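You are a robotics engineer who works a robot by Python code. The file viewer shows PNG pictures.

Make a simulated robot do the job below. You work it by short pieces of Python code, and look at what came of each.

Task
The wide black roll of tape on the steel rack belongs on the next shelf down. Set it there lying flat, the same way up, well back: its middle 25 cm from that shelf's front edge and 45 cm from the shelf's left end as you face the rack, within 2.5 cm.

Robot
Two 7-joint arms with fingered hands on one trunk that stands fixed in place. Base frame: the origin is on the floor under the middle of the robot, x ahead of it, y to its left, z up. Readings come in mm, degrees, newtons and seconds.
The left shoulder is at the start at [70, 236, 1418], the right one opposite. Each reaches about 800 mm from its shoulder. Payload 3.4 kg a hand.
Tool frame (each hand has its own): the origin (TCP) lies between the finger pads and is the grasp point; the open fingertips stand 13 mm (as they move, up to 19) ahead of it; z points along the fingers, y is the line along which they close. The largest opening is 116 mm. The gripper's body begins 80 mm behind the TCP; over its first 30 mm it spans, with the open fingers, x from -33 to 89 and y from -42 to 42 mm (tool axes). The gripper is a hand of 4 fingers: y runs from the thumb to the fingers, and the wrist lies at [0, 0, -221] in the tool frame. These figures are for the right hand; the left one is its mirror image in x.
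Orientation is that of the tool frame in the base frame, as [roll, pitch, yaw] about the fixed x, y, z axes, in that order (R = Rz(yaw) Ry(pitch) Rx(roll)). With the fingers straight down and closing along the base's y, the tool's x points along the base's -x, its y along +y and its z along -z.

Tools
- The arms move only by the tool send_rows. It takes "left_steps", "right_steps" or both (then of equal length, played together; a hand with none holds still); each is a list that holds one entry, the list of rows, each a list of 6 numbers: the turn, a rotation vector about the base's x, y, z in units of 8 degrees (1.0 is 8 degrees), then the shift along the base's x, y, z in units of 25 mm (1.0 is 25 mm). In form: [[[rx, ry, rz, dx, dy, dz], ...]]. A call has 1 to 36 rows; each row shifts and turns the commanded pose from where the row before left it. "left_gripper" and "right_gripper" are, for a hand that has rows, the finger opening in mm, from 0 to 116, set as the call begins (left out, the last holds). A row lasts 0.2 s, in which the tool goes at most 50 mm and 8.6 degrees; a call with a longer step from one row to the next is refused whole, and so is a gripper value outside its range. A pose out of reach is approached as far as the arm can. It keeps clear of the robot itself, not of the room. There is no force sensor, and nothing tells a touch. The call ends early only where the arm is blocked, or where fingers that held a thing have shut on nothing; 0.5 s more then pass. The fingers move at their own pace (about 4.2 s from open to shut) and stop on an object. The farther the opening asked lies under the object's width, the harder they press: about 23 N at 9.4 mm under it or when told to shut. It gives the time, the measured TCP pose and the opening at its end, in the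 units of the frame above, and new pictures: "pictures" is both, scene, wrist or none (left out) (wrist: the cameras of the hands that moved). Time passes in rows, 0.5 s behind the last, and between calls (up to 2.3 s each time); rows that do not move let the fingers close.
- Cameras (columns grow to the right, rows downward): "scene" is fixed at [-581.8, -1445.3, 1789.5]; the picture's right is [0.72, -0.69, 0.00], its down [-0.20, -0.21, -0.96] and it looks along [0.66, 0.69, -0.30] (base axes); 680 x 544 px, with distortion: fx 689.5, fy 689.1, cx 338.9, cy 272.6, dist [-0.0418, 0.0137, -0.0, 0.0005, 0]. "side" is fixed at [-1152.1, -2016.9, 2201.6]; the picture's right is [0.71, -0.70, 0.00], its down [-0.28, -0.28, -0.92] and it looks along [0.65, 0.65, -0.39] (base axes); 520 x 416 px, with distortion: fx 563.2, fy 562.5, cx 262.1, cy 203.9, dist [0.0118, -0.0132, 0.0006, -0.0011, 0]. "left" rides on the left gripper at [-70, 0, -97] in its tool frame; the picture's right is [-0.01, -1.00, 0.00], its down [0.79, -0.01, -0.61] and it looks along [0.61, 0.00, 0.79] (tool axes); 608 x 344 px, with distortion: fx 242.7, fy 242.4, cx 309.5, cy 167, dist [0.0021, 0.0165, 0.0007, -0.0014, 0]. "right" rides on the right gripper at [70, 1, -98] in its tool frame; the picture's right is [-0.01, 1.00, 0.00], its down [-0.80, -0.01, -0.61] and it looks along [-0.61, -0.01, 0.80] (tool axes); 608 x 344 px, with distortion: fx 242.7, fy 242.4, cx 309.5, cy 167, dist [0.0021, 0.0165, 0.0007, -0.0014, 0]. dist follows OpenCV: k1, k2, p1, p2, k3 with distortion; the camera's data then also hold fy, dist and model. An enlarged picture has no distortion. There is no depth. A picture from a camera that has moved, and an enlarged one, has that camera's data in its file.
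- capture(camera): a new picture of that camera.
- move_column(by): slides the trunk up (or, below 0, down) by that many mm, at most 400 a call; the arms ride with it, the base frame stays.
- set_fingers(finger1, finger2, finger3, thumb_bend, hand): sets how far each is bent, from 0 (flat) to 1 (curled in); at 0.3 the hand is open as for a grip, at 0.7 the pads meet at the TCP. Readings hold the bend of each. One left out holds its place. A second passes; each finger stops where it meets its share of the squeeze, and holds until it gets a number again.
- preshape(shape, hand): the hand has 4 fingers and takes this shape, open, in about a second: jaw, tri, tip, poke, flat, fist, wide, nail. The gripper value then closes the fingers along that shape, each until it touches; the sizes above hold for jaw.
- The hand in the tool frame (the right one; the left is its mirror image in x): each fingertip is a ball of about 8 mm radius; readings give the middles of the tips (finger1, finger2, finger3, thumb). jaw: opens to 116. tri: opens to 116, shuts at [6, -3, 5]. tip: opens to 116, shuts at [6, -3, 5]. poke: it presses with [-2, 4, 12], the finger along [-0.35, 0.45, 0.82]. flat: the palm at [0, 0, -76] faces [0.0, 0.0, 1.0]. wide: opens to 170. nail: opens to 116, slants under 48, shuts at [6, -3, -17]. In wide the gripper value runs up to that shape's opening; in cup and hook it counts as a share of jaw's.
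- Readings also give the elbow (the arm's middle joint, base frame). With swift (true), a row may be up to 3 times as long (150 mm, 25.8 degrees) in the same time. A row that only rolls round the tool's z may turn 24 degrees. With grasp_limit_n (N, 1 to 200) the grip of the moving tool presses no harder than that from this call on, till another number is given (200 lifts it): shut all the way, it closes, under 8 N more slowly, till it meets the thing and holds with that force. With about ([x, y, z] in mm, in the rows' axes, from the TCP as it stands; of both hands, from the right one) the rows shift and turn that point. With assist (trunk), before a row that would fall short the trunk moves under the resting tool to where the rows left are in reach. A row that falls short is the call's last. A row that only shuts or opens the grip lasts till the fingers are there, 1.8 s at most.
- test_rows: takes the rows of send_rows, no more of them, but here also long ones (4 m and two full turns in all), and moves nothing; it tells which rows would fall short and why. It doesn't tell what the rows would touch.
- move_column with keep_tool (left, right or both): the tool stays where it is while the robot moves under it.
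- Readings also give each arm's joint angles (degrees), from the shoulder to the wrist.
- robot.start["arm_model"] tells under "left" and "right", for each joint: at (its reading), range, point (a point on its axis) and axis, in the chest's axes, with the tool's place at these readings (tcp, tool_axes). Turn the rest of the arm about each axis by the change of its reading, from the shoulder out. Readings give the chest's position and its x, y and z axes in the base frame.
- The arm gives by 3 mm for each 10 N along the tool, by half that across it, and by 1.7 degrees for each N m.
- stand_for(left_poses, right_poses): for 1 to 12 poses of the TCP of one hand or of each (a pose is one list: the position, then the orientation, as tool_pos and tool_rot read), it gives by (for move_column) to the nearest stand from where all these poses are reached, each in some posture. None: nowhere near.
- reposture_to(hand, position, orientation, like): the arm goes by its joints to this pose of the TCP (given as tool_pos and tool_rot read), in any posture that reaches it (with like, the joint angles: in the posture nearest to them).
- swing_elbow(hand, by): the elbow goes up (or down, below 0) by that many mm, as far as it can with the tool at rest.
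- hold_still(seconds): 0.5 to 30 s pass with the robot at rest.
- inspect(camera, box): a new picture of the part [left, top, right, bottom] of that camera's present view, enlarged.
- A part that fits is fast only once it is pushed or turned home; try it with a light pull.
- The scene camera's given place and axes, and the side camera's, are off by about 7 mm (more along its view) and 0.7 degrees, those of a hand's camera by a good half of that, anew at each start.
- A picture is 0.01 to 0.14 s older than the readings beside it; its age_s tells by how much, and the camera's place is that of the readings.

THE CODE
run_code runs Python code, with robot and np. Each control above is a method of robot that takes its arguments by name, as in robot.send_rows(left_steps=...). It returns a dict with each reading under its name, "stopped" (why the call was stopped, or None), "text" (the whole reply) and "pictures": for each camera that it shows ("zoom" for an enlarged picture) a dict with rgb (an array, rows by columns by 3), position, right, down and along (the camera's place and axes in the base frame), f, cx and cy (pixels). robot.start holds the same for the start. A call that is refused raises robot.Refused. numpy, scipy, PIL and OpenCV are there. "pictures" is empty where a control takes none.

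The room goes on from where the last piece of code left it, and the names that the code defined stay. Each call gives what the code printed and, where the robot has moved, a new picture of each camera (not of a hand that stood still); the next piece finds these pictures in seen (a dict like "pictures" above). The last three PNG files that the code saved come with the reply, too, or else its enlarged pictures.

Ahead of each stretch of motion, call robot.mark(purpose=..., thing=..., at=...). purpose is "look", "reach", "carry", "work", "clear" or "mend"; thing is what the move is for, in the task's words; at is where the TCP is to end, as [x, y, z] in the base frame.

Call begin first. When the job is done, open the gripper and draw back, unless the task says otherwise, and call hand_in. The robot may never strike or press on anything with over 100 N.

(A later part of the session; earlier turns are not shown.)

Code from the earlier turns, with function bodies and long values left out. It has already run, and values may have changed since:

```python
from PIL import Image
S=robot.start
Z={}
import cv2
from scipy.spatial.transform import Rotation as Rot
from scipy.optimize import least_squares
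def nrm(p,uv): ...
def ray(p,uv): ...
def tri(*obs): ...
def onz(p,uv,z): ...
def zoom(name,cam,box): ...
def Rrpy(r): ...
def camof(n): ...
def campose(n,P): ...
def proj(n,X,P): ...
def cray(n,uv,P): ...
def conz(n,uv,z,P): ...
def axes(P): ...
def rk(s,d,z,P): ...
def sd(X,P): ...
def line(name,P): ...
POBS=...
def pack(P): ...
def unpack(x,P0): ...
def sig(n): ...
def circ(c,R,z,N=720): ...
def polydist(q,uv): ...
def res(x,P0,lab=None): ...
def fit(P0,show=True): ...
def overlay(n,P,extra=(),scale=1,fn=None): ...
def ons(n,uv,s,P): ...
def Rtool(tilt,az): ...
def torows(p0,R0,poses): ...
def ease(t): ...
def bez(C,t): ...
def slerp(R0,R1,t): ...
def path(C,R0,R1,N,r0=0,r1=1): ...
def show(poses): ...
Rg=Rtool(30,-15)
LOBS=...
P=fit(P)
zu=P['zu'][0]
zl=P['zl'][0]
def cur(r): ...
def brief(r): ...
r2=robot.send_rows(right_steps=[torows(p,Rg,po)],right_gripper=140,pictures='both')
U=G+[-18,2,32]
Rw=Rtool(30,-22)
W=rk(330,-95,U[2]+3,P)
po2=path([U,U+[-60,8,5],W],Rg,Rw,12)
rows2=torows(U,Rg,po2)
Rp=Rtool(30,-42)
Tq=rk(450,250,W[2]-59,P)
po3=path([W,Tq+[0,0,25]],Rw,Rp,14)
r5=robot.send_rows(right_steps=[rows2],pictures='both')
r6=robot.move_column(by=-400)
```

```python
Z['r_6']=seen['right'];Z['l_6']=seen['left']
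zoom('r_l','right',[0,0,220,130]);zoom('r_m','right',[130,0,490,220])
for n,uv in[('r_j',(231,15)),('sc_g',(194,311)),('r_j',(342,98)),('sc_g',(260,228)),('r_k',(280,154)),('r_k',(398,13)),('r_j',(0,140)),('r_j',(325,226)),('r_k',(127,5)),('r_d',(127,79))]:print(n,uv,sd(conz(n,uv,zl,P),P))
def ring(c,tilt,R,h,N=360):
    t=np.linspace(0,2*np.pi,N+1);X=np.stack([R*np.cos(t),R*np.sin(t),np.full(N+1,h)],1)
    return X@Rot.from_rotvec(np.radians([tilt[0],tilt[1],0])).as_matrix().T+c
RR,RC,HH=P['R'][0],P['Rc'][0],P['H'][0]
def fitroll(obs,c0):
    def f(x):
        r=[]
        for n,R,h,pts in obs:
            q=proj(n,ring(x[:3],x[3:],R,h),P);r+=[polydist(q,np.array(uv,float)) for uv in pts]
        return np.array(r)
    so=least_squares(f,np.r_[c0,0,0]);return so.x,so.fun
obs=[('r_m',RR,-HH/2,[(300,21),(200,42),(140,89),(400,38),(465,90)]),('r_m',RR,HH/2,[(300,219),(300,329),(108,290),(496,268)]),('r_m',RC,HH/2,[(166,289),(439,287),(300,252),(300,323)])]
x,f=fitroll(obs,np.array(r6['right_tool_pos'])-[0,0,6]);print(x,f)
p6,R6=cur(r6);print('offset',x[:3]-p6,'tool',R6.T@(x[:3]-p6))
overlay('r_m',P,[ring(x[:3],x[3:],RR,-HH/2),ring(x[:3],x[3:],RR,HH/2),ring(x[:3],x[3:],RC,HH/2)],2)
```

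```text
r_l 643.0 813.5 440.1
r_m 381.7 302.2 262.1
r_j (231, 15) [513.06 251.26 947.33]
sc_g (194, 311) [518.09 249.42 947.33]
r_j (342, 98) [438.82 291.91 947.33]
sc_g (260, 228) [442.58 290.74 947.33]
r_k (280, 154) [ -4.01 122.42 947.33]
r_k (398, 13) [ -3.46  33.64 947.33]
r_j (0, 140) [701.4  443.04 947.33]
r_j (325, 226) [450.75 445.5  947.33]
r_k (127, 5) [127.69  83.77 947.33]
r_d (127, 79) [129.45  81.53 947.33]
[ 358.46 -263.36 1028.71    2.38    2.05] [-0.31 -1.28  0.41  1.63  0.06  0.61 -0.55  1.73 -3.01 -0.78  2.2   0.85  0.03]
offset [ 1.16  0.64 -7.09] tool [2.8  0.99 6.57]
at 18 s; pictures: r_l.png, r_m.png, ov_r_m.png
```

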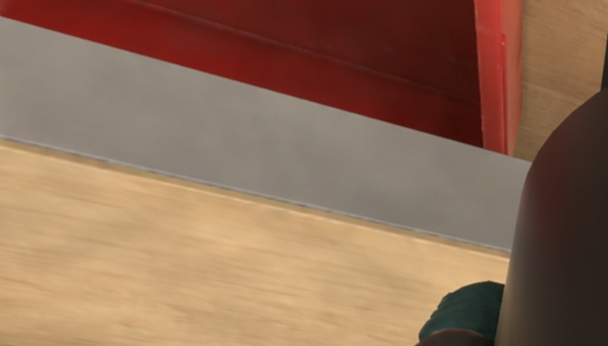

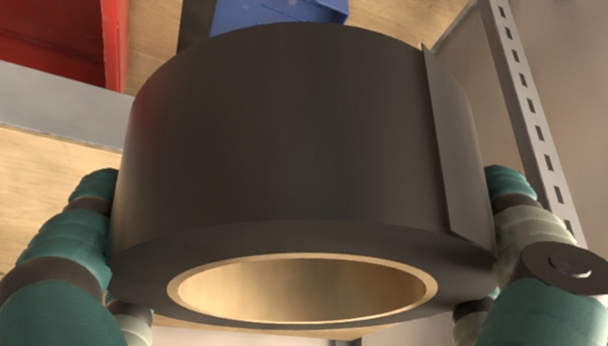

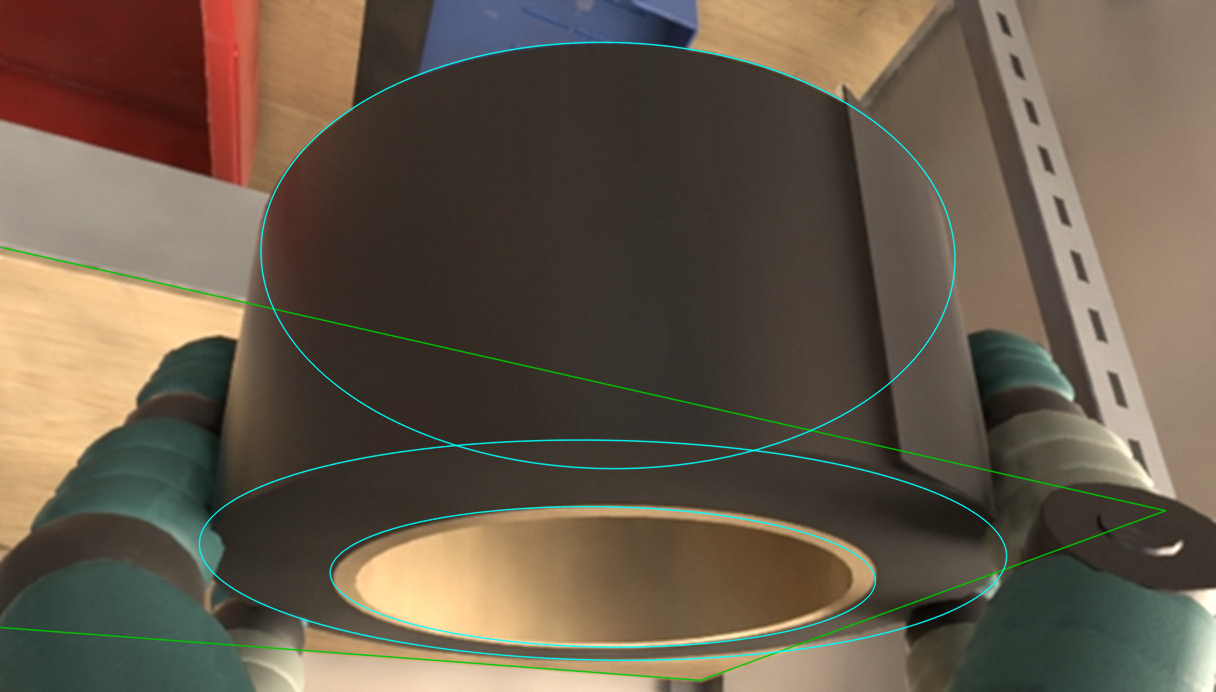

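```python
from scipy.ndimage import map_coordinates
def snap(n,X,idx,w=5):
    g=cv2.GaussianBlur(Z[n]['rgb'].astype(float),(0,0),0.8);q=proj(n,X,P);out=[]
    for i in idx:
        t=q[(i+1)%360]-q[(i-1)%360];t/=np.linalg.norm(t);nn=np.array([-t[1],t[0]]);s=np.arange(-w,w+.01,.1);pts=q[i%360]+s[:,None]*nn
        v=np.stack([map_coordinates(g[...,c],[pts[:,1],pts[:,0]],order=1) for c in range(3)],1)
        gr=np.linalg.norm(v[10:]-v[:-10],axis=1);k=gr.argmax()
        if gr[k]>6 and 2<k<len(gr)-3:out.append(tuple(pts[k+5]))
    return out
def autoroll(n,x,az):
    for it in range(2):
        o=[(n,RC,HH/2,snap(n,ring(x[:3],x[3:],RC,HH/2),range(0,360,12),3)),(n,RR,-HH/2,snap(n,ring(x[:3],x[3:],RR,-HH/2),range(180+az-20,180+az+50,5),3))]
        x,f=fitroll(o,x[:3])
    return x,np.sqrt(np.mean(f**2))
x6,e=autoroll('r_m',x,-22);print(x6,e,x6[:3]-p6)
x2,e=autoroll('r_2',np.r_[P['roll'],zu+HH/2,0,0],-15);print(x2,e,x2[:3]-cur(r2)[0])
x1,e=autoroll('r_g',np.r_[P['roll'],zu+HH/2,0,0],-15);print(x1,e)
P['q1']=rk(515,250,0,P)[:2];P['q2']=rk(440,291,0,P)[:2];P['q3']=rk(128,82,0,P)[:2]
POBS+=[('q1','l',[('r_j',(231,15)),('sc_g',(194,311))]),('q2','l',[('r_j',(342,98)),('sc_g',(260,228))]),('q3','l',[('r_k',(127,5)),('r_d',(127,79))])]
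LOBS+=[('l_left','r_k',[(280,154),(398,13)]),('l_back','r_j',[(0,140),(325,226)]),('l_front','r_l',[(0,145),(508,259)])]
P=fit(P)
print('target',rk(450,250,P['zl'][0],P))
```

```text
[ 358.5  -263.58 1028.68    1.04    2.45] 0.32790316242828327 [ 1.2   0.42 -7.12]
[ 595.9  -290.04 1394.44    0.13   -0.05] 0.2347580228784016 [ 1.1  -2.04 -6.76]
[ 594.1  -288.26 1395.09    0.1    -0.02] 0.20929146571837112
O [ 653.5  -100.33] +- [1.69 1.74]
yaw [-44.88] +- [0.1]
L [886.63] +- [2.8]
D [439.34] +- [0.94]
zu [1372.21] +- [0.75]
zl [950.22] +- [0.84]
p1 [ 581.78 -431.64] +- [1.35 1.49]
p2 [ 636.12 -485.14] +- [1.46 1.52]
p3 [ 726.48 -395.06] +- [1.6  1.48]
blue [ 231.09 -726.06  975.76] +- [2.22 2.5  1.97]
roll [ 592.01 -289.28] +- [1.1  1.35]
R [57.04] +- [0.31]
Rc [40.78] +- [0.26]
H [47.68] +- [0.37]
cam_scene [10.7  -0.52 -0.06  0.44 -0.84  0.39] +- [3.51 2.23 3.31 0.08 0.13 0.07]
cam_side [ 2.01 -0.62  9.17  0.11 -0.1   0.04] +- [4.49 3.86 5.18 0.1  0.11 0.13]
cam_right [-1.98  0.44 -5.   -0.33  0.13 -0.18] +- [1.52 0.85 0.71 0.07 0.08 0.09]
cam_left [ 2.05  1.51 -5.12 -0.15  0.4   0.26] +- [3.01 2.69 5.09 0.2  0.21 0.19]
q1 [ 467.4  -639.55] +- [1.51 2.05]
q2 [ 548.51 -615.9 ] +- [1.62 2.03]
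q3 [ 619.76 -249.47] +- [1.97 1.8 ]
[(('u_back', 'sc_h'), array([1.6])), (('u_front', 'r_f'), array([-3.])), (('u_left', 'r_g'), array([2.6])), ('scene', array([ 2.1, -0.1, -0. ,  1. , -1.9,  0.9])), ('left', array([ 0.7,  0.6, -1. , -0.6,  1.6,  1. ]))]
target [ 513.12 -595.6   950.22]
at 18 s; pictures: none, as the robot has not moved
```

```python
def ond(n,uv,dd,P):
    o,d=cray(n,uv,P);a,b=axes(P);return sd(o+d*(dd-sd(o,P)[1])/(d@b),P)
for n,uv in[('r_j',(0,314)),('r_j',(188,345)),('r_j',(0,175)),('r_j',(320,254)),('r_l',(0,137)),('r_l',(510,251)),('r_l',(0,16)),('r_l',(528,161))]:print(n,uv,ond(n,uv,-2,P),ond(n,uv,1,P))
# level the roll: rotation that undoes its tilt in the grip
Rt=Rot.from_rotvec(np.radians([x6[3],x6[4],0])).as_matrix()
dz=Rot.from_euler('z',-20,degrees=True).as_matrix()
Rp=dz@Rt.T@R6
off=dz@Rt.T@(x6[:3]-p6)
zl=948.0
Tc=np.array([514.,-594.5,zl+HH/2]);Tp=Tc-off
A=Tp+[0,0,14]
po3=path([p6,p6+(A-p6)*[.6,.6,.1],A+[-4,8,26],A],R6,Rp,17,.15,.95)
rows3=torows(p6,R6,po3);show(po3)
print(Tp,robot.test_rows(right_steps=[rows3+[[0,0,0,0,0,-.6]]])['text'])
```

```text
r_j (0, 314) [ 458.56   -2.   1372.61] [ 459.91    1.   1370.86]
r_j (188, 345) [ 420.01   -2.   1371.09] [ 420.77    1.   1369.31]
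r_j (0, 175) [ 469.18   -2.   1332.74] [ 470.69    1.   1330.38]
r_j (320, 254) [ 394.69   -2.   1332.77] [ 395.07    1.   1330.41]
r_l (0, 137) [517.56  -2.   949.17] [519.78   1.   947.05]
r_l (510, 251) [395.17  -2.   948.42] [395.54   1.   946.29]
r_l (0, 16) [531.2   -2.   909.66] [533.63   1.   906.95]
r_l (528, 161) [395.54  -2.   909.16] [395.92   1.   906.45]
tcp [ 326.  -91. 1036.] wrist [ 370. -192. 1228.] cam [ 372. -199. 1061.] tips [ 226. -119. 1051.] [ 416.  -39. 1050.]
tcp [ 329.  -83. 1036.] wrist [ 373. -183. 1227.] cam [ 375. -190. 1061.] tips [ 229. -111. 1051.] [ 419.  -30. 1050.]
tcp [ 334.  -68. 1035.] wrist [ 378. -169. 1227.] cam [ 380. -176. 1060.] tips [ 234.  -96. 1050.] [ 424.  -15. 1049.]
tcp [ 342.  -49. 1035.] wrist [ 385. -150. 1226.] cam [ 387. -157. 1060.] tips [ 241.  -76. 1050.] [ 432.    3. 1049.]
tcp [ 350.  -25. 1034.] wrist [ 392. -127. 1225.] cam [ 393. -134. 1059.] tips [ 250.  -50. 1049.] [ 441.   25. 1048.]
tcp [ 360.    2. 1033.] wrist [ 399. -102. 1224.] cam [ 401. -108. 1057.] tips [ 259.  -20. 1048.] [ 452.   50. 1047.]
tcp [ 371.   33. 1032.] wrist [ 407.  -74. 1222.] cam [ 408.  -79. 1055.] tips [ 269.   13. 1047.] [ 465.   78. 1046.]
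tcp [ 383.   64. 1030.] wrist [ 415.  -44. 1220.] cam [ 415.  -49. 1053.] tips [ 280.   48. 1045.] [ 478.  106. 1044.]
tcp [ 394.   96. 1028.] wrist [ 422.  -14. 1217.] cam [ 423.  -18. 1050.] tips [ 291.   84. 1043.] [ 491.  134. 1042.]
tcp [ 406.  128. 1025.] wrist [ 429.   16. 1214.] cam [ 430.   13. 1047.] tips [ 302.  120. 1040.] [ 504.  162. 1040.]
tcp [ 417.  158. 1022.] wrist [ 436.   44. 1210.] cam [ 436.   42. 1043.] tips [ 313.  154. 1037.] [ 516.  188. 1037.]
tcp [ 427.  185. 1018.] wrist [ 442.   69. 1205.] cam [ 442.   68. 1039.] tips [ 323.  185. 1033.] [ 527.  211. 1033.]
tcp [ 435.  209. 1013.] wrist [ 447.   92. 1200.] cam [ 447.   91. 1034.] tips [ 331.  211. 1029.] [ 536.  232. 1028.]
tcp [ 442.  227. 1008.] wrist [ 451.  110. 1195.] cam [ 451.  110. 1028.] tips [ 338.  232. 1023.] [ 544.  248. 1023.]
tcp [ 447.  240. 1002.] wrist [ 454.  122. 1188.] cam [ 454.  123. 1022.] tips [ 343.  247. 1017.] [ 549.  260. 1017.]
tcp [449. 247. 996.] wrist [ 456.  129. 1182.] cam [ 456.  129. 1016.] tips [ 346.  254. 1011.] [ 551.  266. 1011.]
tcp [449. 249. 993.] wrist [ 457.  130. 1179.] cam [ 456.  131. 1013.] tips [ 346.  256. 1009.] [ 552.  267. 1008.]
[ 512.49 -594.26  979.  ] every row is in reach
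right fingertips at the last pose, as now bent (base frame): [[544.0, -540.0, 963.0], [568.0, -561.0, 983.0], [485.0, -653.0, 983.0], [463.0, -630.0, 963.0]]
at 18 s; pictures: scene, side
```

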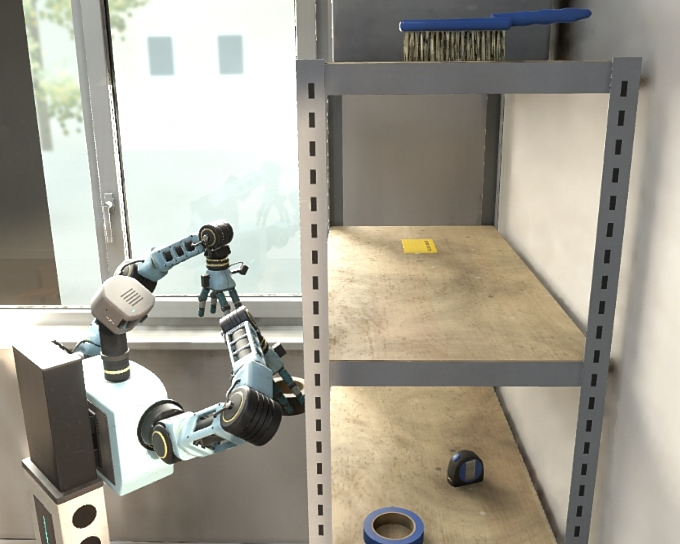

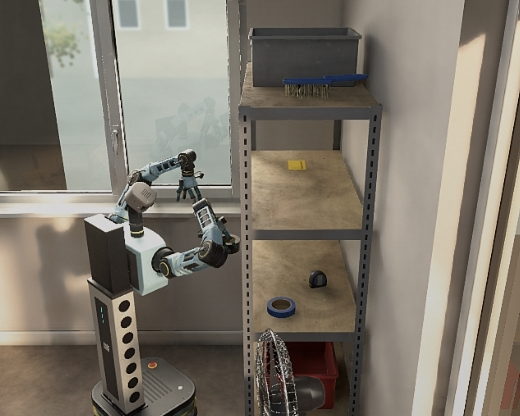

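```python
robot.mark(purpose="carry",thing="wide black roll of tape",at=[float(v) for v in Tp])
r7=robot.send_rows(right_steps=[rows3],pictures='both')
brief(r7);print(A)
print('tcp',sd(r7['right_tool_pos'],P),'elbow',sd(r7['right_elbow'],P))
zoom('r_n','right',[130,0,490,220]);zoom('sc_n','scene',[360,385,510,505])
```

```text
{'stopped': 'stopped in row 16 (right hand): the held thing left the tool; the commanded pose is now the measured one', 'time_s': 22.0, 'right_tool_pos': [507.1, -586.4, 1002.0], 'right_tool_rot': [179.9, 32.6, 138.4], 'right_width': 92.7, 'right_shape': 'wide', 'right_bend': [0.39, 0.39, 0.39, 0.38], 'right_fingertips': [[19.3, 53.4, 5.0], [-18.2, 53.9, 4.3], [-19.6, -52.0, 5.4], [17.8, -53.9, 5.8]], 'right_joint angles': [-18.8, 107.3, 33.7, 83.1, -97.4, 81.4, 133.2], 'right_elbow': [124.0, -493.4, 1106.1], "right joints allow a turn about the tool's z of": [40.0, -300.0], 'chest position': [1.5, -2.5, 1018.7]}
[ 512.49 -594.26  993.  ]
tcp [ 447.73  239.24 1002.  ] elbow [ 652.15  -97.85 1106.1 ]
r_n 381.7 302.2 262.1
sc_n 3092.2 -93.7 -505.0
at 22 s; pictures: scene, right, side, r_n.png, sc_n.png
```

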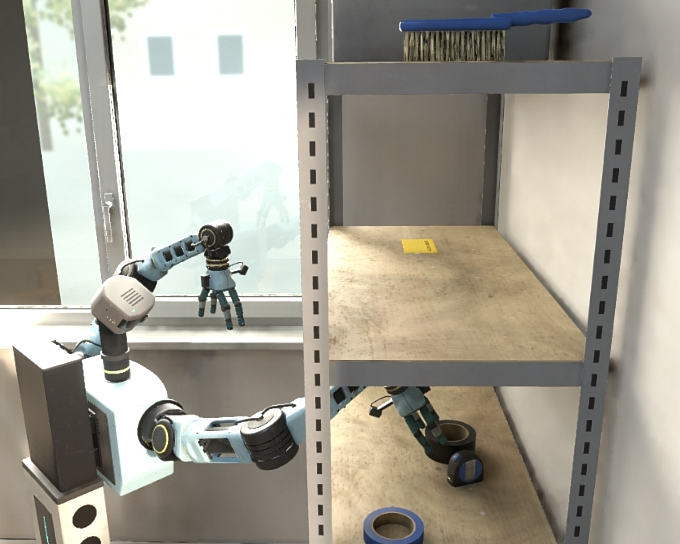

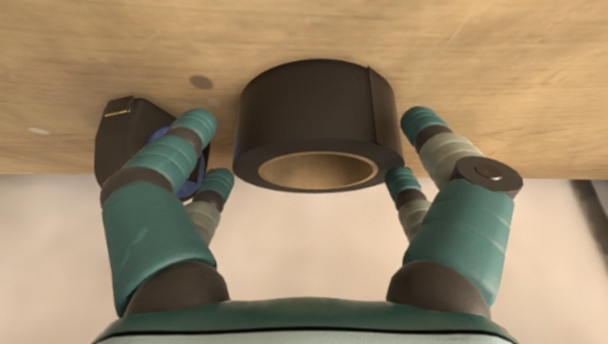

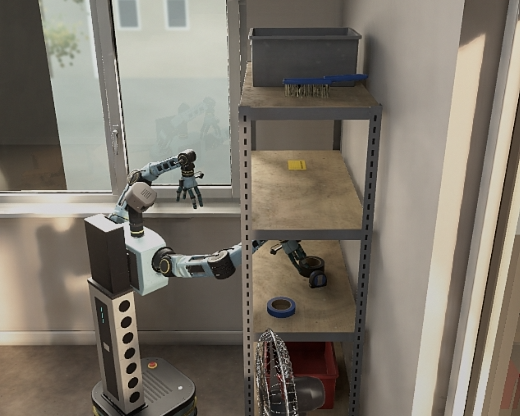

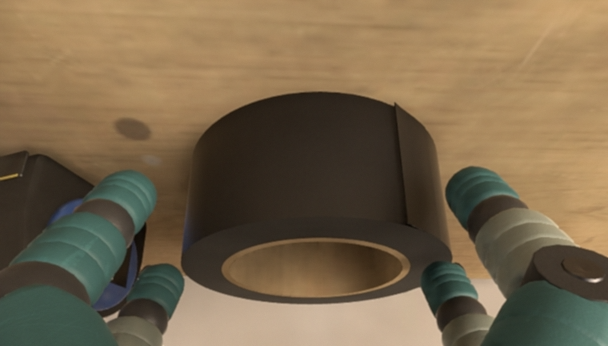

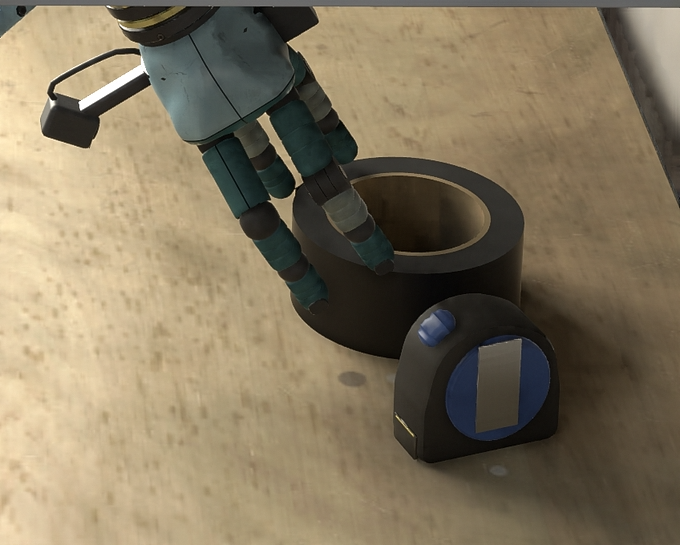

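```python
Z['r_7']=seen['right'];Z['sc_7']=seen['scene']
RR,RC,HH=P['R'][0],P['Rc'][0],P['H'][0]
obs=[('r_n',RR,-HH/2,[(320,92),(240,108),(400,107)]),('r_n',RR,HH/2,[(315,303),(182,264),(315,218)]),('r_n',RC,HH/2,[(221,268),(410,266),(315,238),(315,297)])]
x,f=fitroll(obs,rk(450,290,972,P));x7,e=autoroll('r_n',x,-42);print('hand cam',x7,e,sd(x7[:3],P))
c=conz('sc_n',(408,212),P['zl'][0]+HH,P);print('scene',c,sd(c,P))
for uv in[(394,434),(421,462),(557,433)]:print('measure now',sd(conz('sc_n',uv,P['zl'][0],P),P))
for uv in[(237,366),(263,393),(400,366)]:print('measure before',sd(conz('sc_g',uv,P['zl'][0],P),P))
for uv in[(122,8),(160,9),(212,98)]:print('measure r_j',sd(conz('r_j',uv,P['zl'][0],P),P))
print('spot',sd(conz('r_n',(132,129),P['zl'][0],P),P),sd(conz('sc_n',(352,379),P['zl'][0],P),P))
p7,R7=cur(r7)
print([sd(p7+R7@t,P) for t in r7['right_fingertips']])
zoom('r_o','right',[60,60,300,220]);zoom('si_d','side',[270,225,350,300])
overlay('sc_n',P,[ring(x7[:3],x7[3:],RR,-HH/2),ring(x7[:3],x7[3:],RR,HH/2),circ(rk(450,250,0,P),RR,P['zl'][0])],1)
```

```text
hand cam [ 543.72 -612.96  973.13   -0.17   -0.02] 0.2488755810789152 [440.72 283.93 973.13]
scene [ 543.83 -611.64  997.9 ] [439.7  283.08 997.9 ]
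measure now [560.14 263.46 950.22]
measure now [582.26 273.22 950.22]
measure now [558.15 339.53 950.22]
measure before [560.66 263.85 950.22]
measure before [582.03 273.25 950.22]
measure before [559.47 339.9  950.22]
measure r_j [582.82 272.17 950.22]
measure r_j [558.39 262.78 950.22]
measure r_j [533.5  328.02 950.22]
spot [514.13 248.82 950.22] [514.61 248.72 950.22]
[array([395.19, 222.59, 987.47]), array([ 392.91,  253.73, 1008.26]), array([ 498.52,  261.65, 1007.93]), array([502.21, 230.52, 987.44])]
r_o 523.6 577.0 231.1
si_d 3132.4 -6.4 -117.7
at 22 s; pictures: r_o.png, si_d.png, ov_sc_n.png
```

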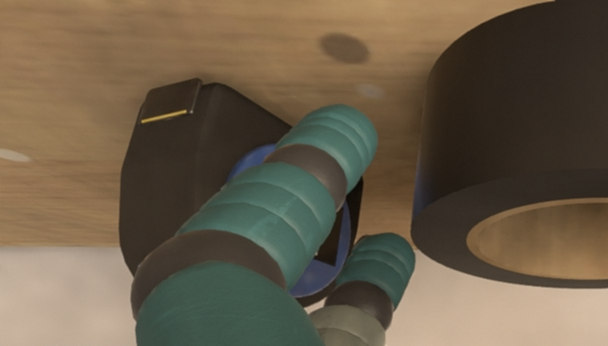

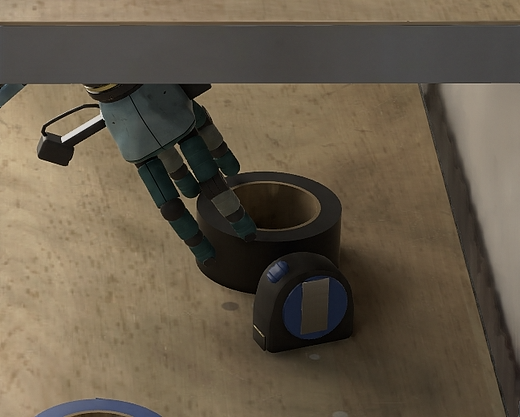

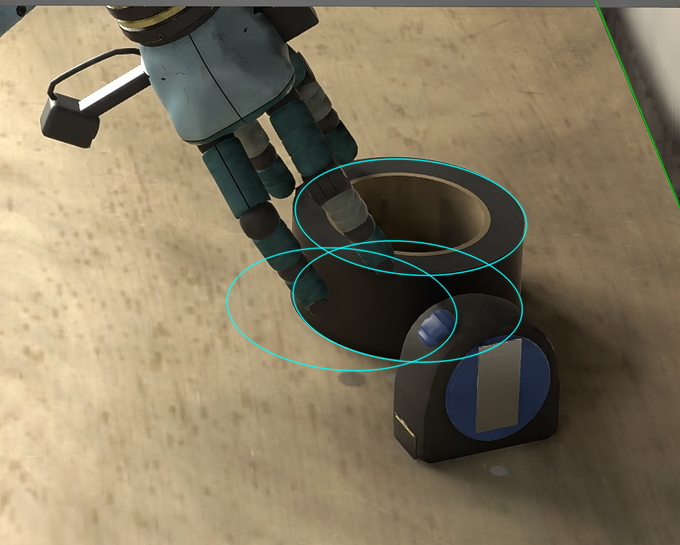

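```python
Rm=Rtool(32.6,-48);fw=np.array([np.cos(np.radians(-48)),np.sin(np.radians(-48)),0])
zl=x7[2]-HH/2
G2=np.r_[x7[:2],zl+28.5]+4*fw
po4=path([p7,G2],R7,Rm,7)
rows4=[[0,0,0,0,0,0]]+torows(p7,R7,po4)
# clearance of the open tips to the roll and to the tape measure's left face
e0=np.array([558.4,262.8]);e1=np.array([533.5,328.]);nn=np.array([-(e1-e0)[1],(e1-e0)[0]]);nn/=np.linalg.norm(nn)
for p,R in po4:
    T4=[p+R@[a,b,0] for a in(19,-19) for b in(75,-75)]
    print([round(np.linalg.norm(t[:2]-x7[:2])-RR-9,1) for t in T4],round(min((sd(t,P)[:2]-e0)@nn for t in T4)-9,1),round(min(t[2] for t in T4)-9-zl,1))
print(G2,robot.test_rows(right_steps=[rows4])['text'])
```

```text
[np.float64(25.7), np.float64(32.7), np.float64(9.3), np.float64(17.7)] 25.9 32.2
[np.float64(21.5), np.float64(28.7), np.float64(7.2), np.float64(15.8)] 24.5 28.8
[np.float64(16.4), np.float64(23.3), np.float64(5.6), np.float64(13.6)] 22.6 24.0
[np.float64(12.3), np.float64(17.9), np.float64(5.9), np.float64(12.0)] 20.4 18.6
[np.float64(10.3), np.float64(13.5), np.float64(8.1), np.float64(11.4)] 18.5 13.8
[np.float64(9.9), np.float64(10.8), np.float64(10.5), np.float64(11.5)] 17.2 10.5
[np.float64(9.9), np.float64(9.9), np.float64(11.6), np.float64(11.6)] 16.8 9.3
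[ 546.39 -615.94  977.79] every row is in reach
right fingertips at the last pose, as now bent (base frame): [[578.0, -571.0, 963.0], [599.0, -595.0, 984.0], [520.0, -666.0, 984.0], [499.0, -643.0, 964.0]]
at 22 s; pictures: scene, side
```

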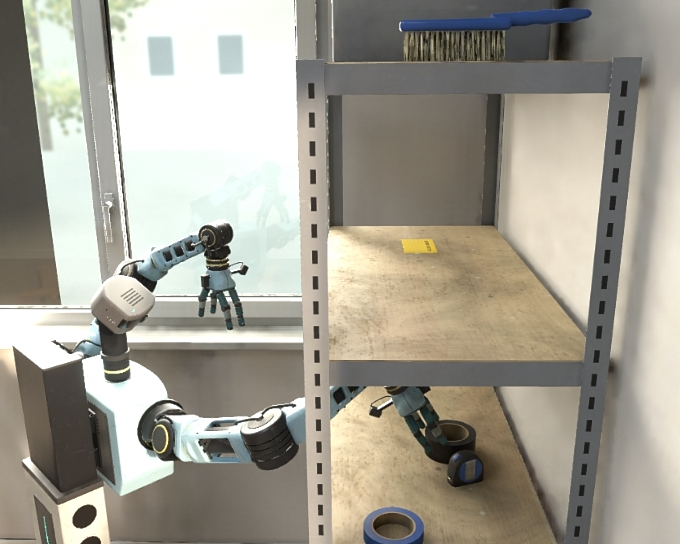

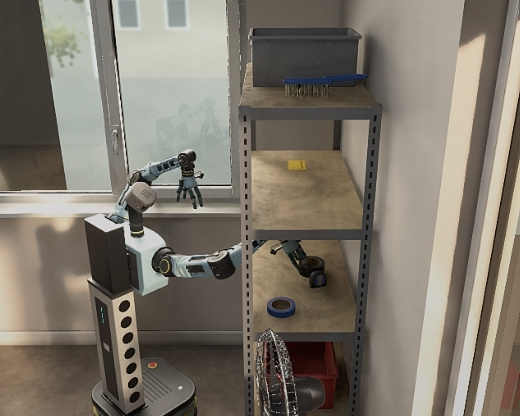

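```python
robot.mark(purpose="mend",thing="wide black roll of tape",at=[float(v) for v in G2])
r=robot.send_rows(right_steps=[rows4[:1]],right_gripper=138)
print(r['right_width'],r['right_fingertips'],r['stopped'],r['right_tool_pos'])
if r['right_width']>133 and not r['stopped']:
    r8=robot.send_rows(right_steps=[rows4[1:]],pictures='both')
    brief(r8)
    zoom('r_p','right',[130,0,490,220]);zoom('sc_o','scene',[360,385,510,505])
    x8,e=autoroll('r_p',x7,-48);x8,e=autoroll('r_p',x8,-48);p8,R8=cur(r8);print(x8,e,(x8[:3]-p8)@fw,(x8[:3]-p8)@R8[:,1],(x8[:3]-p8)[2])
```

```text
136.1 [[19.5, 75.8, -2.1], [-18.6, 75.5, -1.2], [-19.4, -76.0, -1.9], [17.8, -77.0, -1.1]] None [507.0, -586.4, 1001.8]
{'stopped': None, 'time_s': 24.5, 'right_tool_pos': [546.0, -616.5, 977.9], 'right_tool_rot': [-180.0, 32.6, 132.2], 'right_width': 136.6, 'right_shape': 'wide', 'right_bend': [0.19, 0.19, 0.19, 0.31], 'right_fingertips': [[19.3, 77.0, -2.0], [-19.2, 77.1, -2.2], [-18.7, -77.2, -2.2], [17.8, -77.0, -1.1]], 'right_joint angles': [-33.3, 117.5, 34.0, 68.1, -90.6, 72.1, 135.0], 'right_elbow': [168.4, -469.3, 1122.1], "right joints allow a turn about the tool's z of": [30.0, -300.0], 'chest position': [2.9, -0.9, 1019.1]}
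r_p 381.7 302.2 262.1
sc_o 3092.2 -93.7 -505.0
[ 543.41 -613.63  972.16    0.01    0.21] 0.3876867392477496 -3.86397759929585 0.012843230608619924 -5.744776552453914
at 24 s; pictures: scene, right, side, r_p.png, sc_o.png
```

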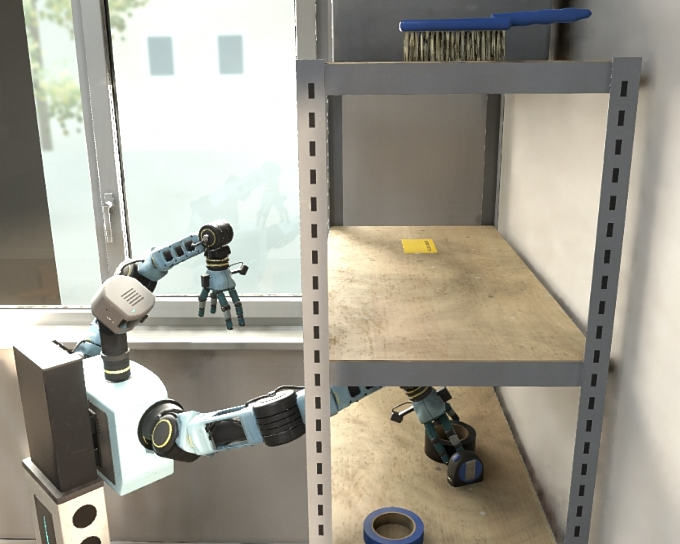

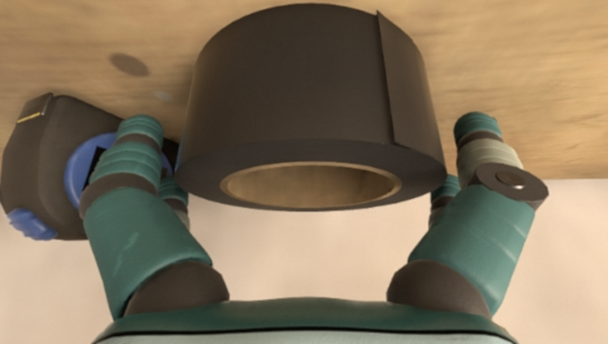

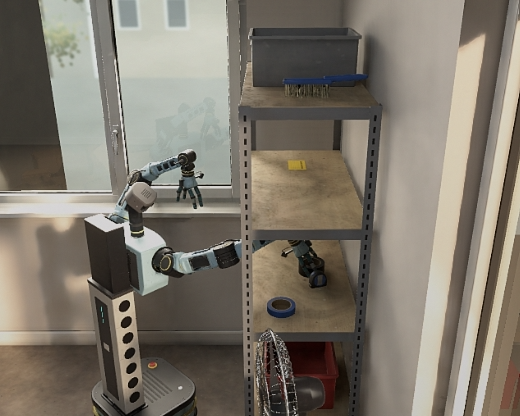

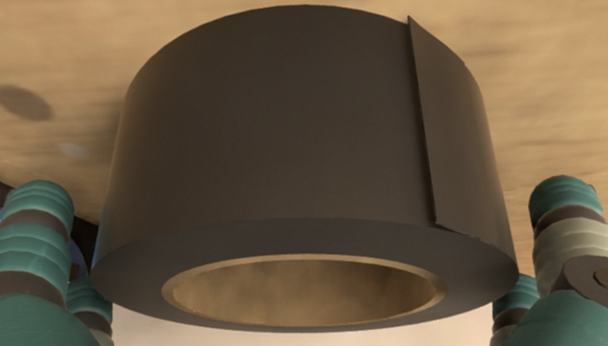

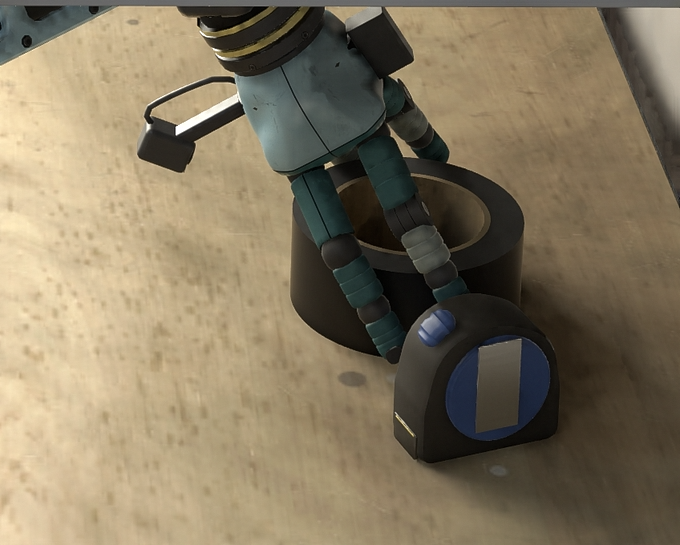

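```python
r9=robot.send_rows(right_steps=[[[0,0,0,0,0,0]]],right_gripper=98,grasp_limit_n=14,pictures='both')
brief(r9)
zoom('r_q','right',[130,0,490,220])
x9,e=autoroll('r_q',x8,-48);x9,e=autoroll('r_q',x9,-48);p9,R9=cur(r9);print(x9,e,(x9[:3]-p9)@fw,(x9[:3]-p9)@R9[:,1],(x9[:3]-p9)[2],sd(x9[:3],P))
```

```text
{'stopped': None, 'time_s': 25.7, 'right_tool_pos': [546.3, -616.4, 978.8], 'right_tool_rot': [179.8, 32.8, 132.2], 'right_width': 107.7, 'right_shape': 'wide', 'right_bend': [0.32, 0.32, 0.34, 0.33], 'right_fingertips': [[19.1, 63.8, 3.9], [-17.9, 62.3, 4.7], [-19.2, -61.4, 5.5], [19.3, -60.6, 4.5]], 'right_joint angles': [-33.1, 117.3, 33.9, 68.4, -90.9, 72.0, 135.2], 'right_elbow': [163.5, -471.5, 1122.4], "right joints allow a turn about the tool's z of": [30.0, -300.0], 'chest position': [2.4, -0.6, 1019.1]}
r_q 381.7 302.2 262.1
[ 542.41 -613.56  972.87   -0.1     0.23] 0.4753805134448915 -4.709275240071519 -0.9837641344341778 -5.931335701393209 [442.06 283.43 972.87]
at 26 s; pictures: scene, right, side, r_q.png
```

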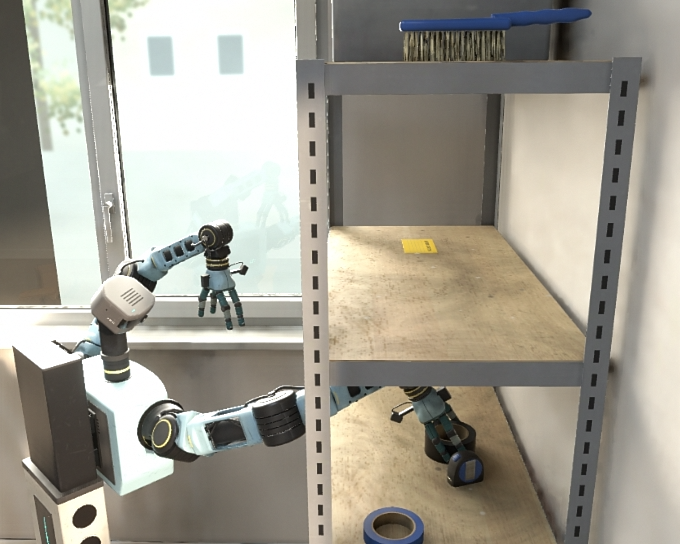

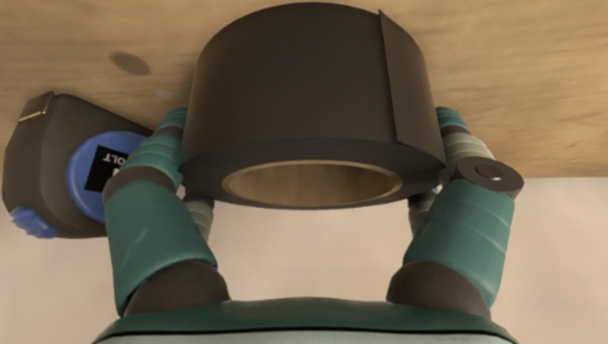

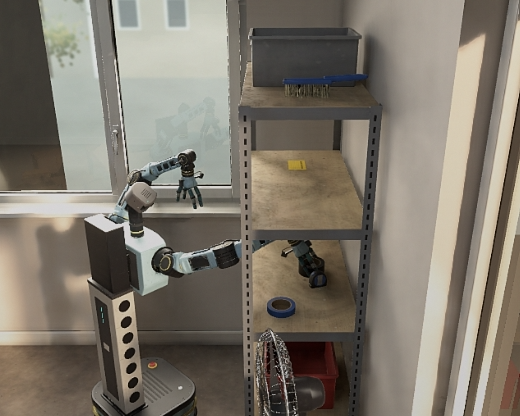

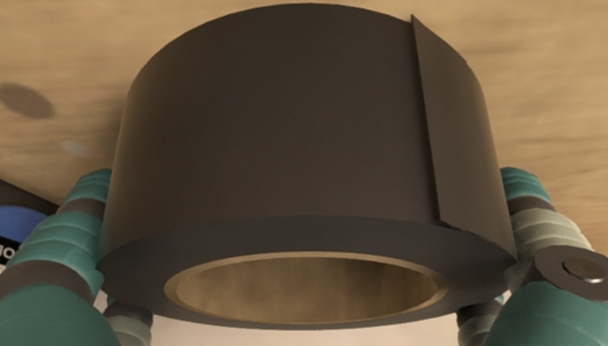

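```python
dlt=rk(448.5,248.5,x9[2],P)-x9[:3]
E=G2+dlt
robot.mark(purpose="mend",thing="wide black roll of tape",at=[float(v) for v in E])
po5=path([G2,G2+[0,0,14],E+[0,0,14],E],Rm,Rm,9)
r10=robot.send_rows(right_steps=[torows(G2,Rm,po5)],pictures='both')
brief(r10)
zoom('r_r','right',[130,0,490,220]);zoom('sc_p','scene',[360,385,510,505])
x10,e=autoroll('r_r',np.r_[x9[:3]+dlt,0,0],-48);x10,e=autoroll('r_r',x10,-48);p10,R10=cur(r10);print(x10,e,(x10[:3]-p10)@fw,(x10[:3]-p10)@R10[:,1],(x10[:3]-p10)[2],sd(x10[:3],P))
```

```text
{'stopped': None, 'time_s': 28.0, 'right_tool_pos': [515.9, -596.0, 979.5], 'right_tool_rot': [-179.9, 33.0, 132.1], 'right_width': 106.5, 'right_shape': 'wide', 'right_bend': [0.32, 0.33, 0.34, 0.34], 'right_fingertips': [[19.1, 63.8, 3.9], [-19.4, 61.5, 4.6], [-19.2, -60.5, 5.3], [19.3, -60.6, 4.5]], 'right_joint angles': [-22.8, 110.6, 30.6, 81.1, -97.3, 77.5, 140.5], 'right_elbow': [135.1, -488.6, 1109.9], "right joints allow a turn about the tool's z of": [30.0, -310.0], 'chest position': [2.5, -0.7, 1019.2]}
r_r 381.7 302.2 262.1
sc_p 3092.2 -93.7 -505.0
[ 513.69 -592.32  972.26    0.32    0.42] 0.7121056380869403 -4.211180646316636 0.8361619375087137 -7.237497074764065 [447.27 248.09 972.26]
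at 28 s; pictures: scene, right, side, r_r.png, sc_p.png
```

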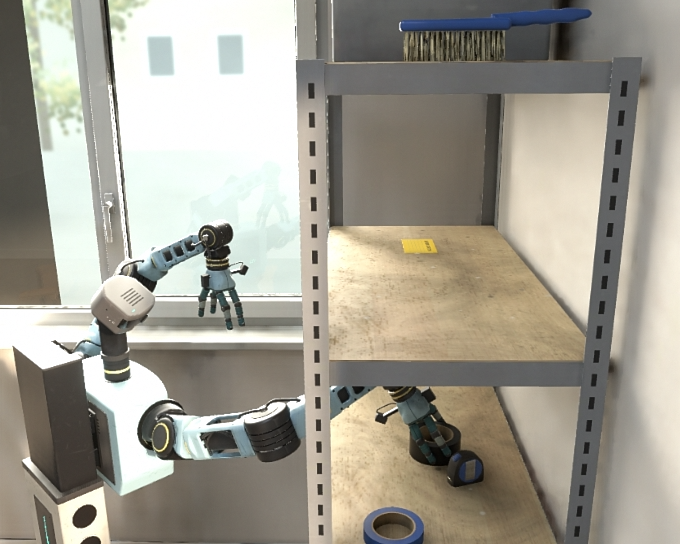

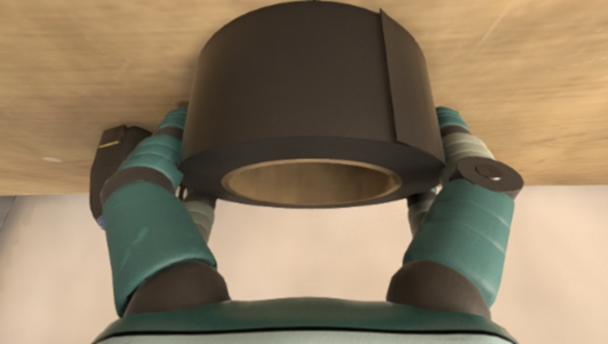

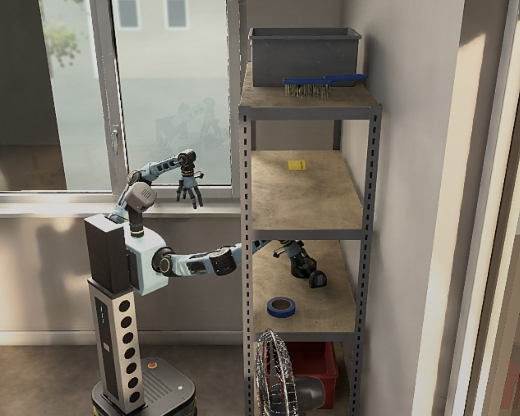

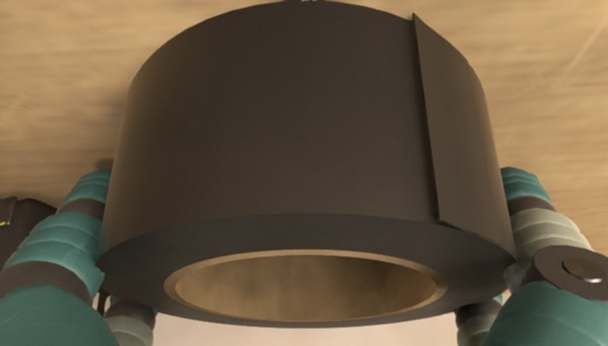

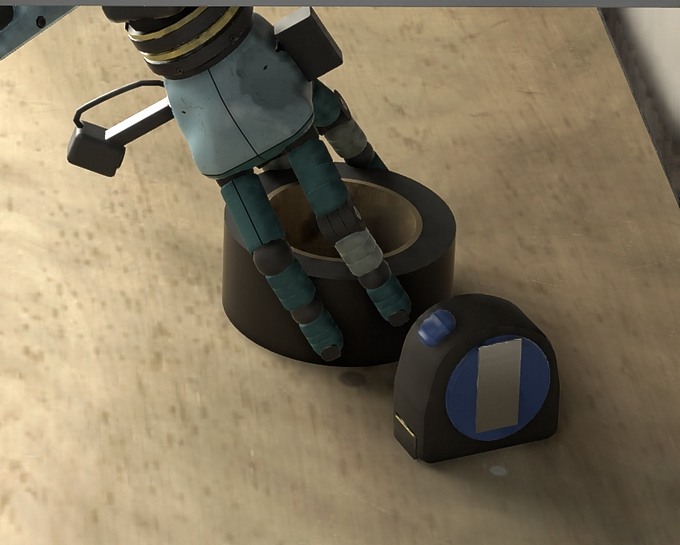

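```python
F=rk(400,-50,E[2]+65,P);Rf=Rtool(32.6,-24)
po6=path([E,E-85*Rm[:,2],rk(440,150,E[2]+68,P),F],Rm,Rf,15,.25,1)
rows6=torows(E,Rm,po6)
t=robot.test_rows(right_steps=[rows6]);print(t['text']);show(po6)
if t['text'].startswith('every row'):
    robot.mark(purpose="clear",thing="wide black roll of tape",at=[float(v) for v in F])
    r=robot.send_rows(right_steps=[[[0,0,0,0,0,0]]],right_gripper=138)
    print(r['right_width'],r['right_fingertips'],r['stopped'])
    if r['right_width']>132 and not r['stopped']:
        r11=robot.send_rows(right_steps=[rows6],pictures='both');brief(r11)
        zoom('sc_q','scene',[360,385,510,505])
```

```text
every row is in reach
right fingertips at the last pose, as now bent (base frame): [[350.0, -285.0, 1029.0], [379.0, -300.0, 1049.0], [329.0, -411.0, 1049.0], [300.0, -398.0, 1028.0]]
tcp [447. 251. 981.] wrist [ 441.  132. 1167.] cam [ 441.  133. 1000.] tips [345. 269. 996.] [551. 258. 996.]
tcp [447. 245. 989.] wrist [ 440.  126. 1176.] cam [ 440.  127. 1009.] tips [ 345.  263. 1005.] [ 550.  252. 1005.]
tcp [ 446.  234. 1003.] wrist [ 440.  115. 1189.] cam [ 440.  116. 1022.] tips [ 344.  252. 1018.] [ 550.  241. 1018.]
tcp [ 445.  216. 1017.] wrist [ 438.   97. 1204.] cam [ 438.   98. 1037.] tips [ 343.  235. 1033.] [ 548.  224. 1033.]
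tcp [ 442.  192. 1030.] wrist [ 437.   73. 1216.] cam [ 437.   74. 1049.] tips [ 340.  209. 1045.] [ 546.  200. 1045.]
tcp [ 438.  162. 1038.] wrist [ 436.   43. 1224.] cam [ 436.   44. 1057.] tips [ 335.  176. 1053.] [ 541.  173. 1053.]
tcp [ 433.  129. 1042.] wrist [ 436.   10. 1228.] cam [ 436.   11. 1061.] tips [ 330.  139. 1057.] [ 536.  144. 1057.]
tcp [ 427.   95. 1044.] wrist [ 436.  -24. 1230.] cam [ 436.  -23. 1063.] tips [ 324.  100. 1059.] [ 529.  115. 1059.]
tcp [ 421.   62. 1044.] wrist [ 437.  -56. 1230.] cam [ 437.  -55. 1063.] tips [ 318.   61. 1059.] [ 522.   88. 1059.]
tcp [ 416.   31. 1044.] wrist [ 438.  -86. 1230.] cam [ 438.  -85. 1063.] tips [ 312.   24. 1059.] [ 514.   63. 1059.]
tcp [ 411.    3. 1044.] wrist [ 440. -112. 1230.] cam [ 439. -111. 1063.] tips [ 308.   -9. 1059.] [ 507.   41. 1059.]
tcp [ 406.  -19. 1043.] wrist [ 441. -133. 1229.] cam [ 440. -132. 1063.] tips [ 304.  -37. 1059.] [ 501.   23. 1059.]
tcp [ 403.  -36. 1043.] wrist [ 442. -149. 1229.] cam [ 441. -148. 1062.] tips [ 301.  -58. 1058.] [ 496.   10. 1058.]
tcp [ 401.  -46. 1043.] wrist [ 442. -158. 1229.] cam [ 442. -157. 1062.] tips [ 300.  -70. 1058.] [ 493.    1. 1058.]
tcp [ 400.  -50. 1043.] wrist [ 442. -161. 1229.] cam [ 442. -160. 1062.] tips [ 299.  -75. 1058.] [ 492.   -1. 1058.]
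137.7 [[18.9, 78.1, -1.6], [-19.0, 77.3, -2.1], [-18.5, -76.8, -2.0], [18.6, -77.4, -2.4]] None
{'stopped': None, 'time_s': 33.5, 'right_tool_pos': [337.2, -347.9, 1043.6], 'right_tool_rot': [-179.8, 32.6, 155.8], 'right_width': 137.7, 'right_shape': 'wide', 'right_bend': [0.18, 0.18, 0.18, 0.31], 'right_fingertips': [[18.9, 78.1, -1.6], [-18.9, 77.1, -2.5], [-18.5, -76.8, -2.0], [18.6, -77.4, -2.4]], 'right_joint angles': [11.3, 94.2, 41.4, 136.3, -79.5, 112.2, 158.6], 'right_elbow': [84.1, -505.9, 1059.6], "right joints allow a turn about the tool's z of": [10.0, -330.0], 'chest position': [2.4, -2.2, 1019.0]}
sc_q 3092.2 -93.7 -505.0
at 33 s; pictures: scene, right, side, sc_q.png
```

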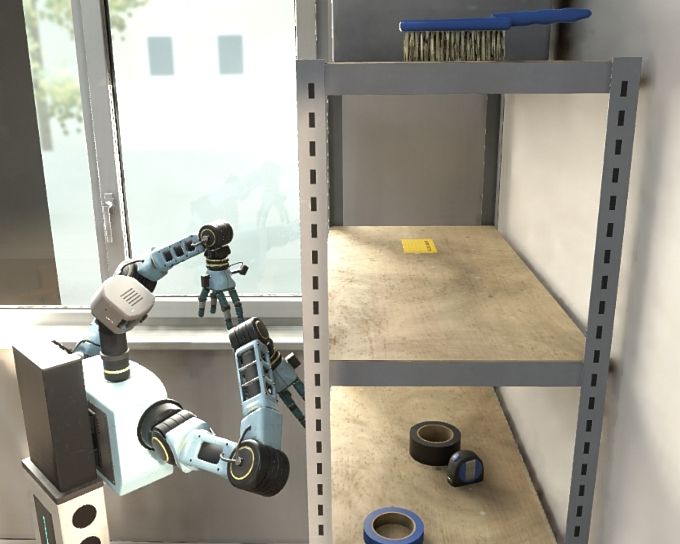

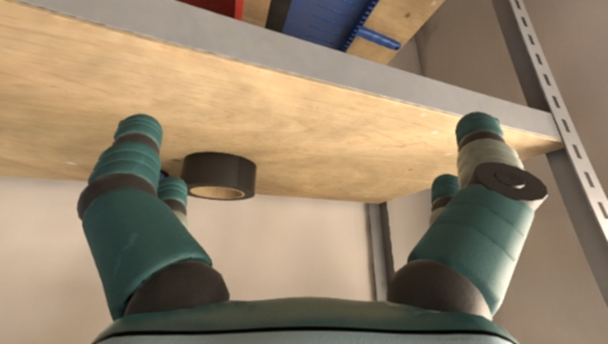

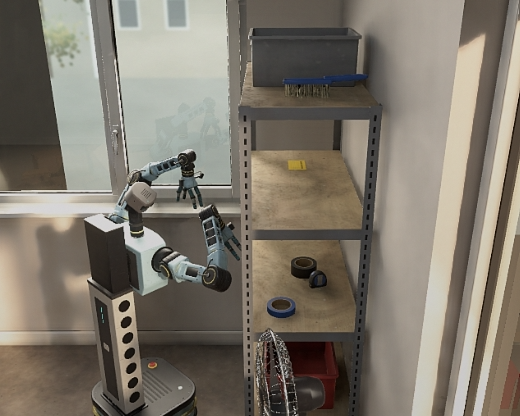

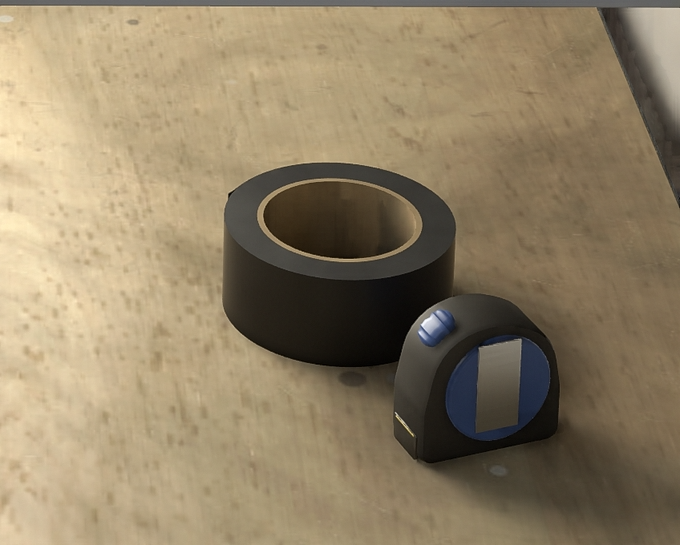

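```python
Z['r_11']=seen['right'];zl_=P['zl'][0]
print('scene',sd(conz('sc_q',(340,220),zl_+HH,P),P))
zoom('si_e','side',[270,225,350,300])
Tt=rk(450,250,0,P);ex=[circ(Tt,RR,zl_),circ(Tt,RR,zl_+HH)]
overlay('si_e',P,ex,1);overlay('r_11',P,ex,2)
d=np.abs(seen['scene']['rgb'].astype(int)-S['pictures']['scene']['rgb']).max(2).clip(0,85)*3
Image.fromarray(d.astype(np.uint8)).save('diff.png')
```

```text
scene [447.96 248.36 997.9 ]
si_e 3132.4 -6.4 -117.7
at 33 s; pictures: ov_si_e.png, ov_r_11.png, diff.png
```

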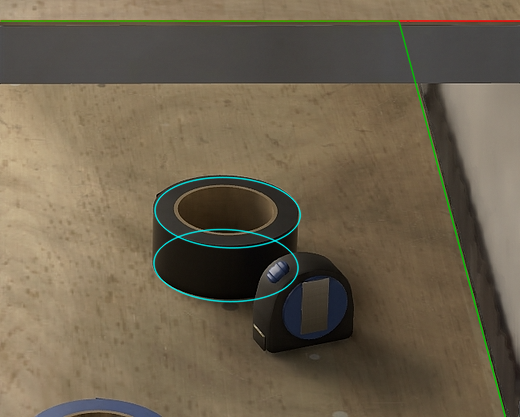

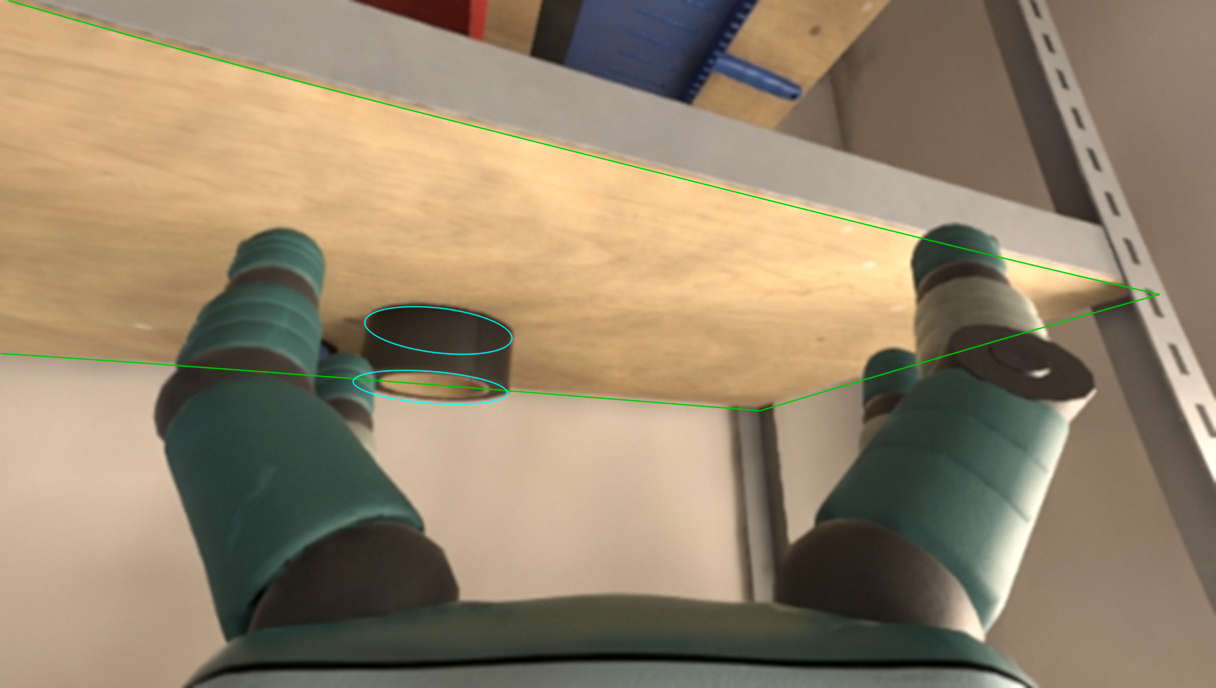

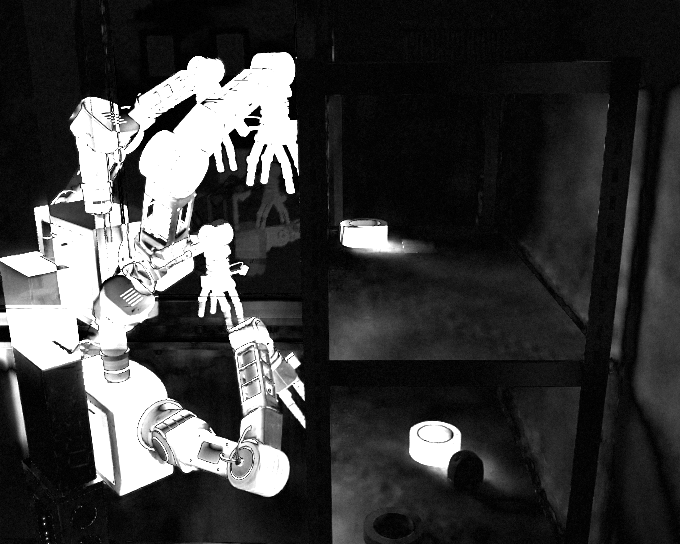

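Request:
hand_in()

```text
Handed in.
```

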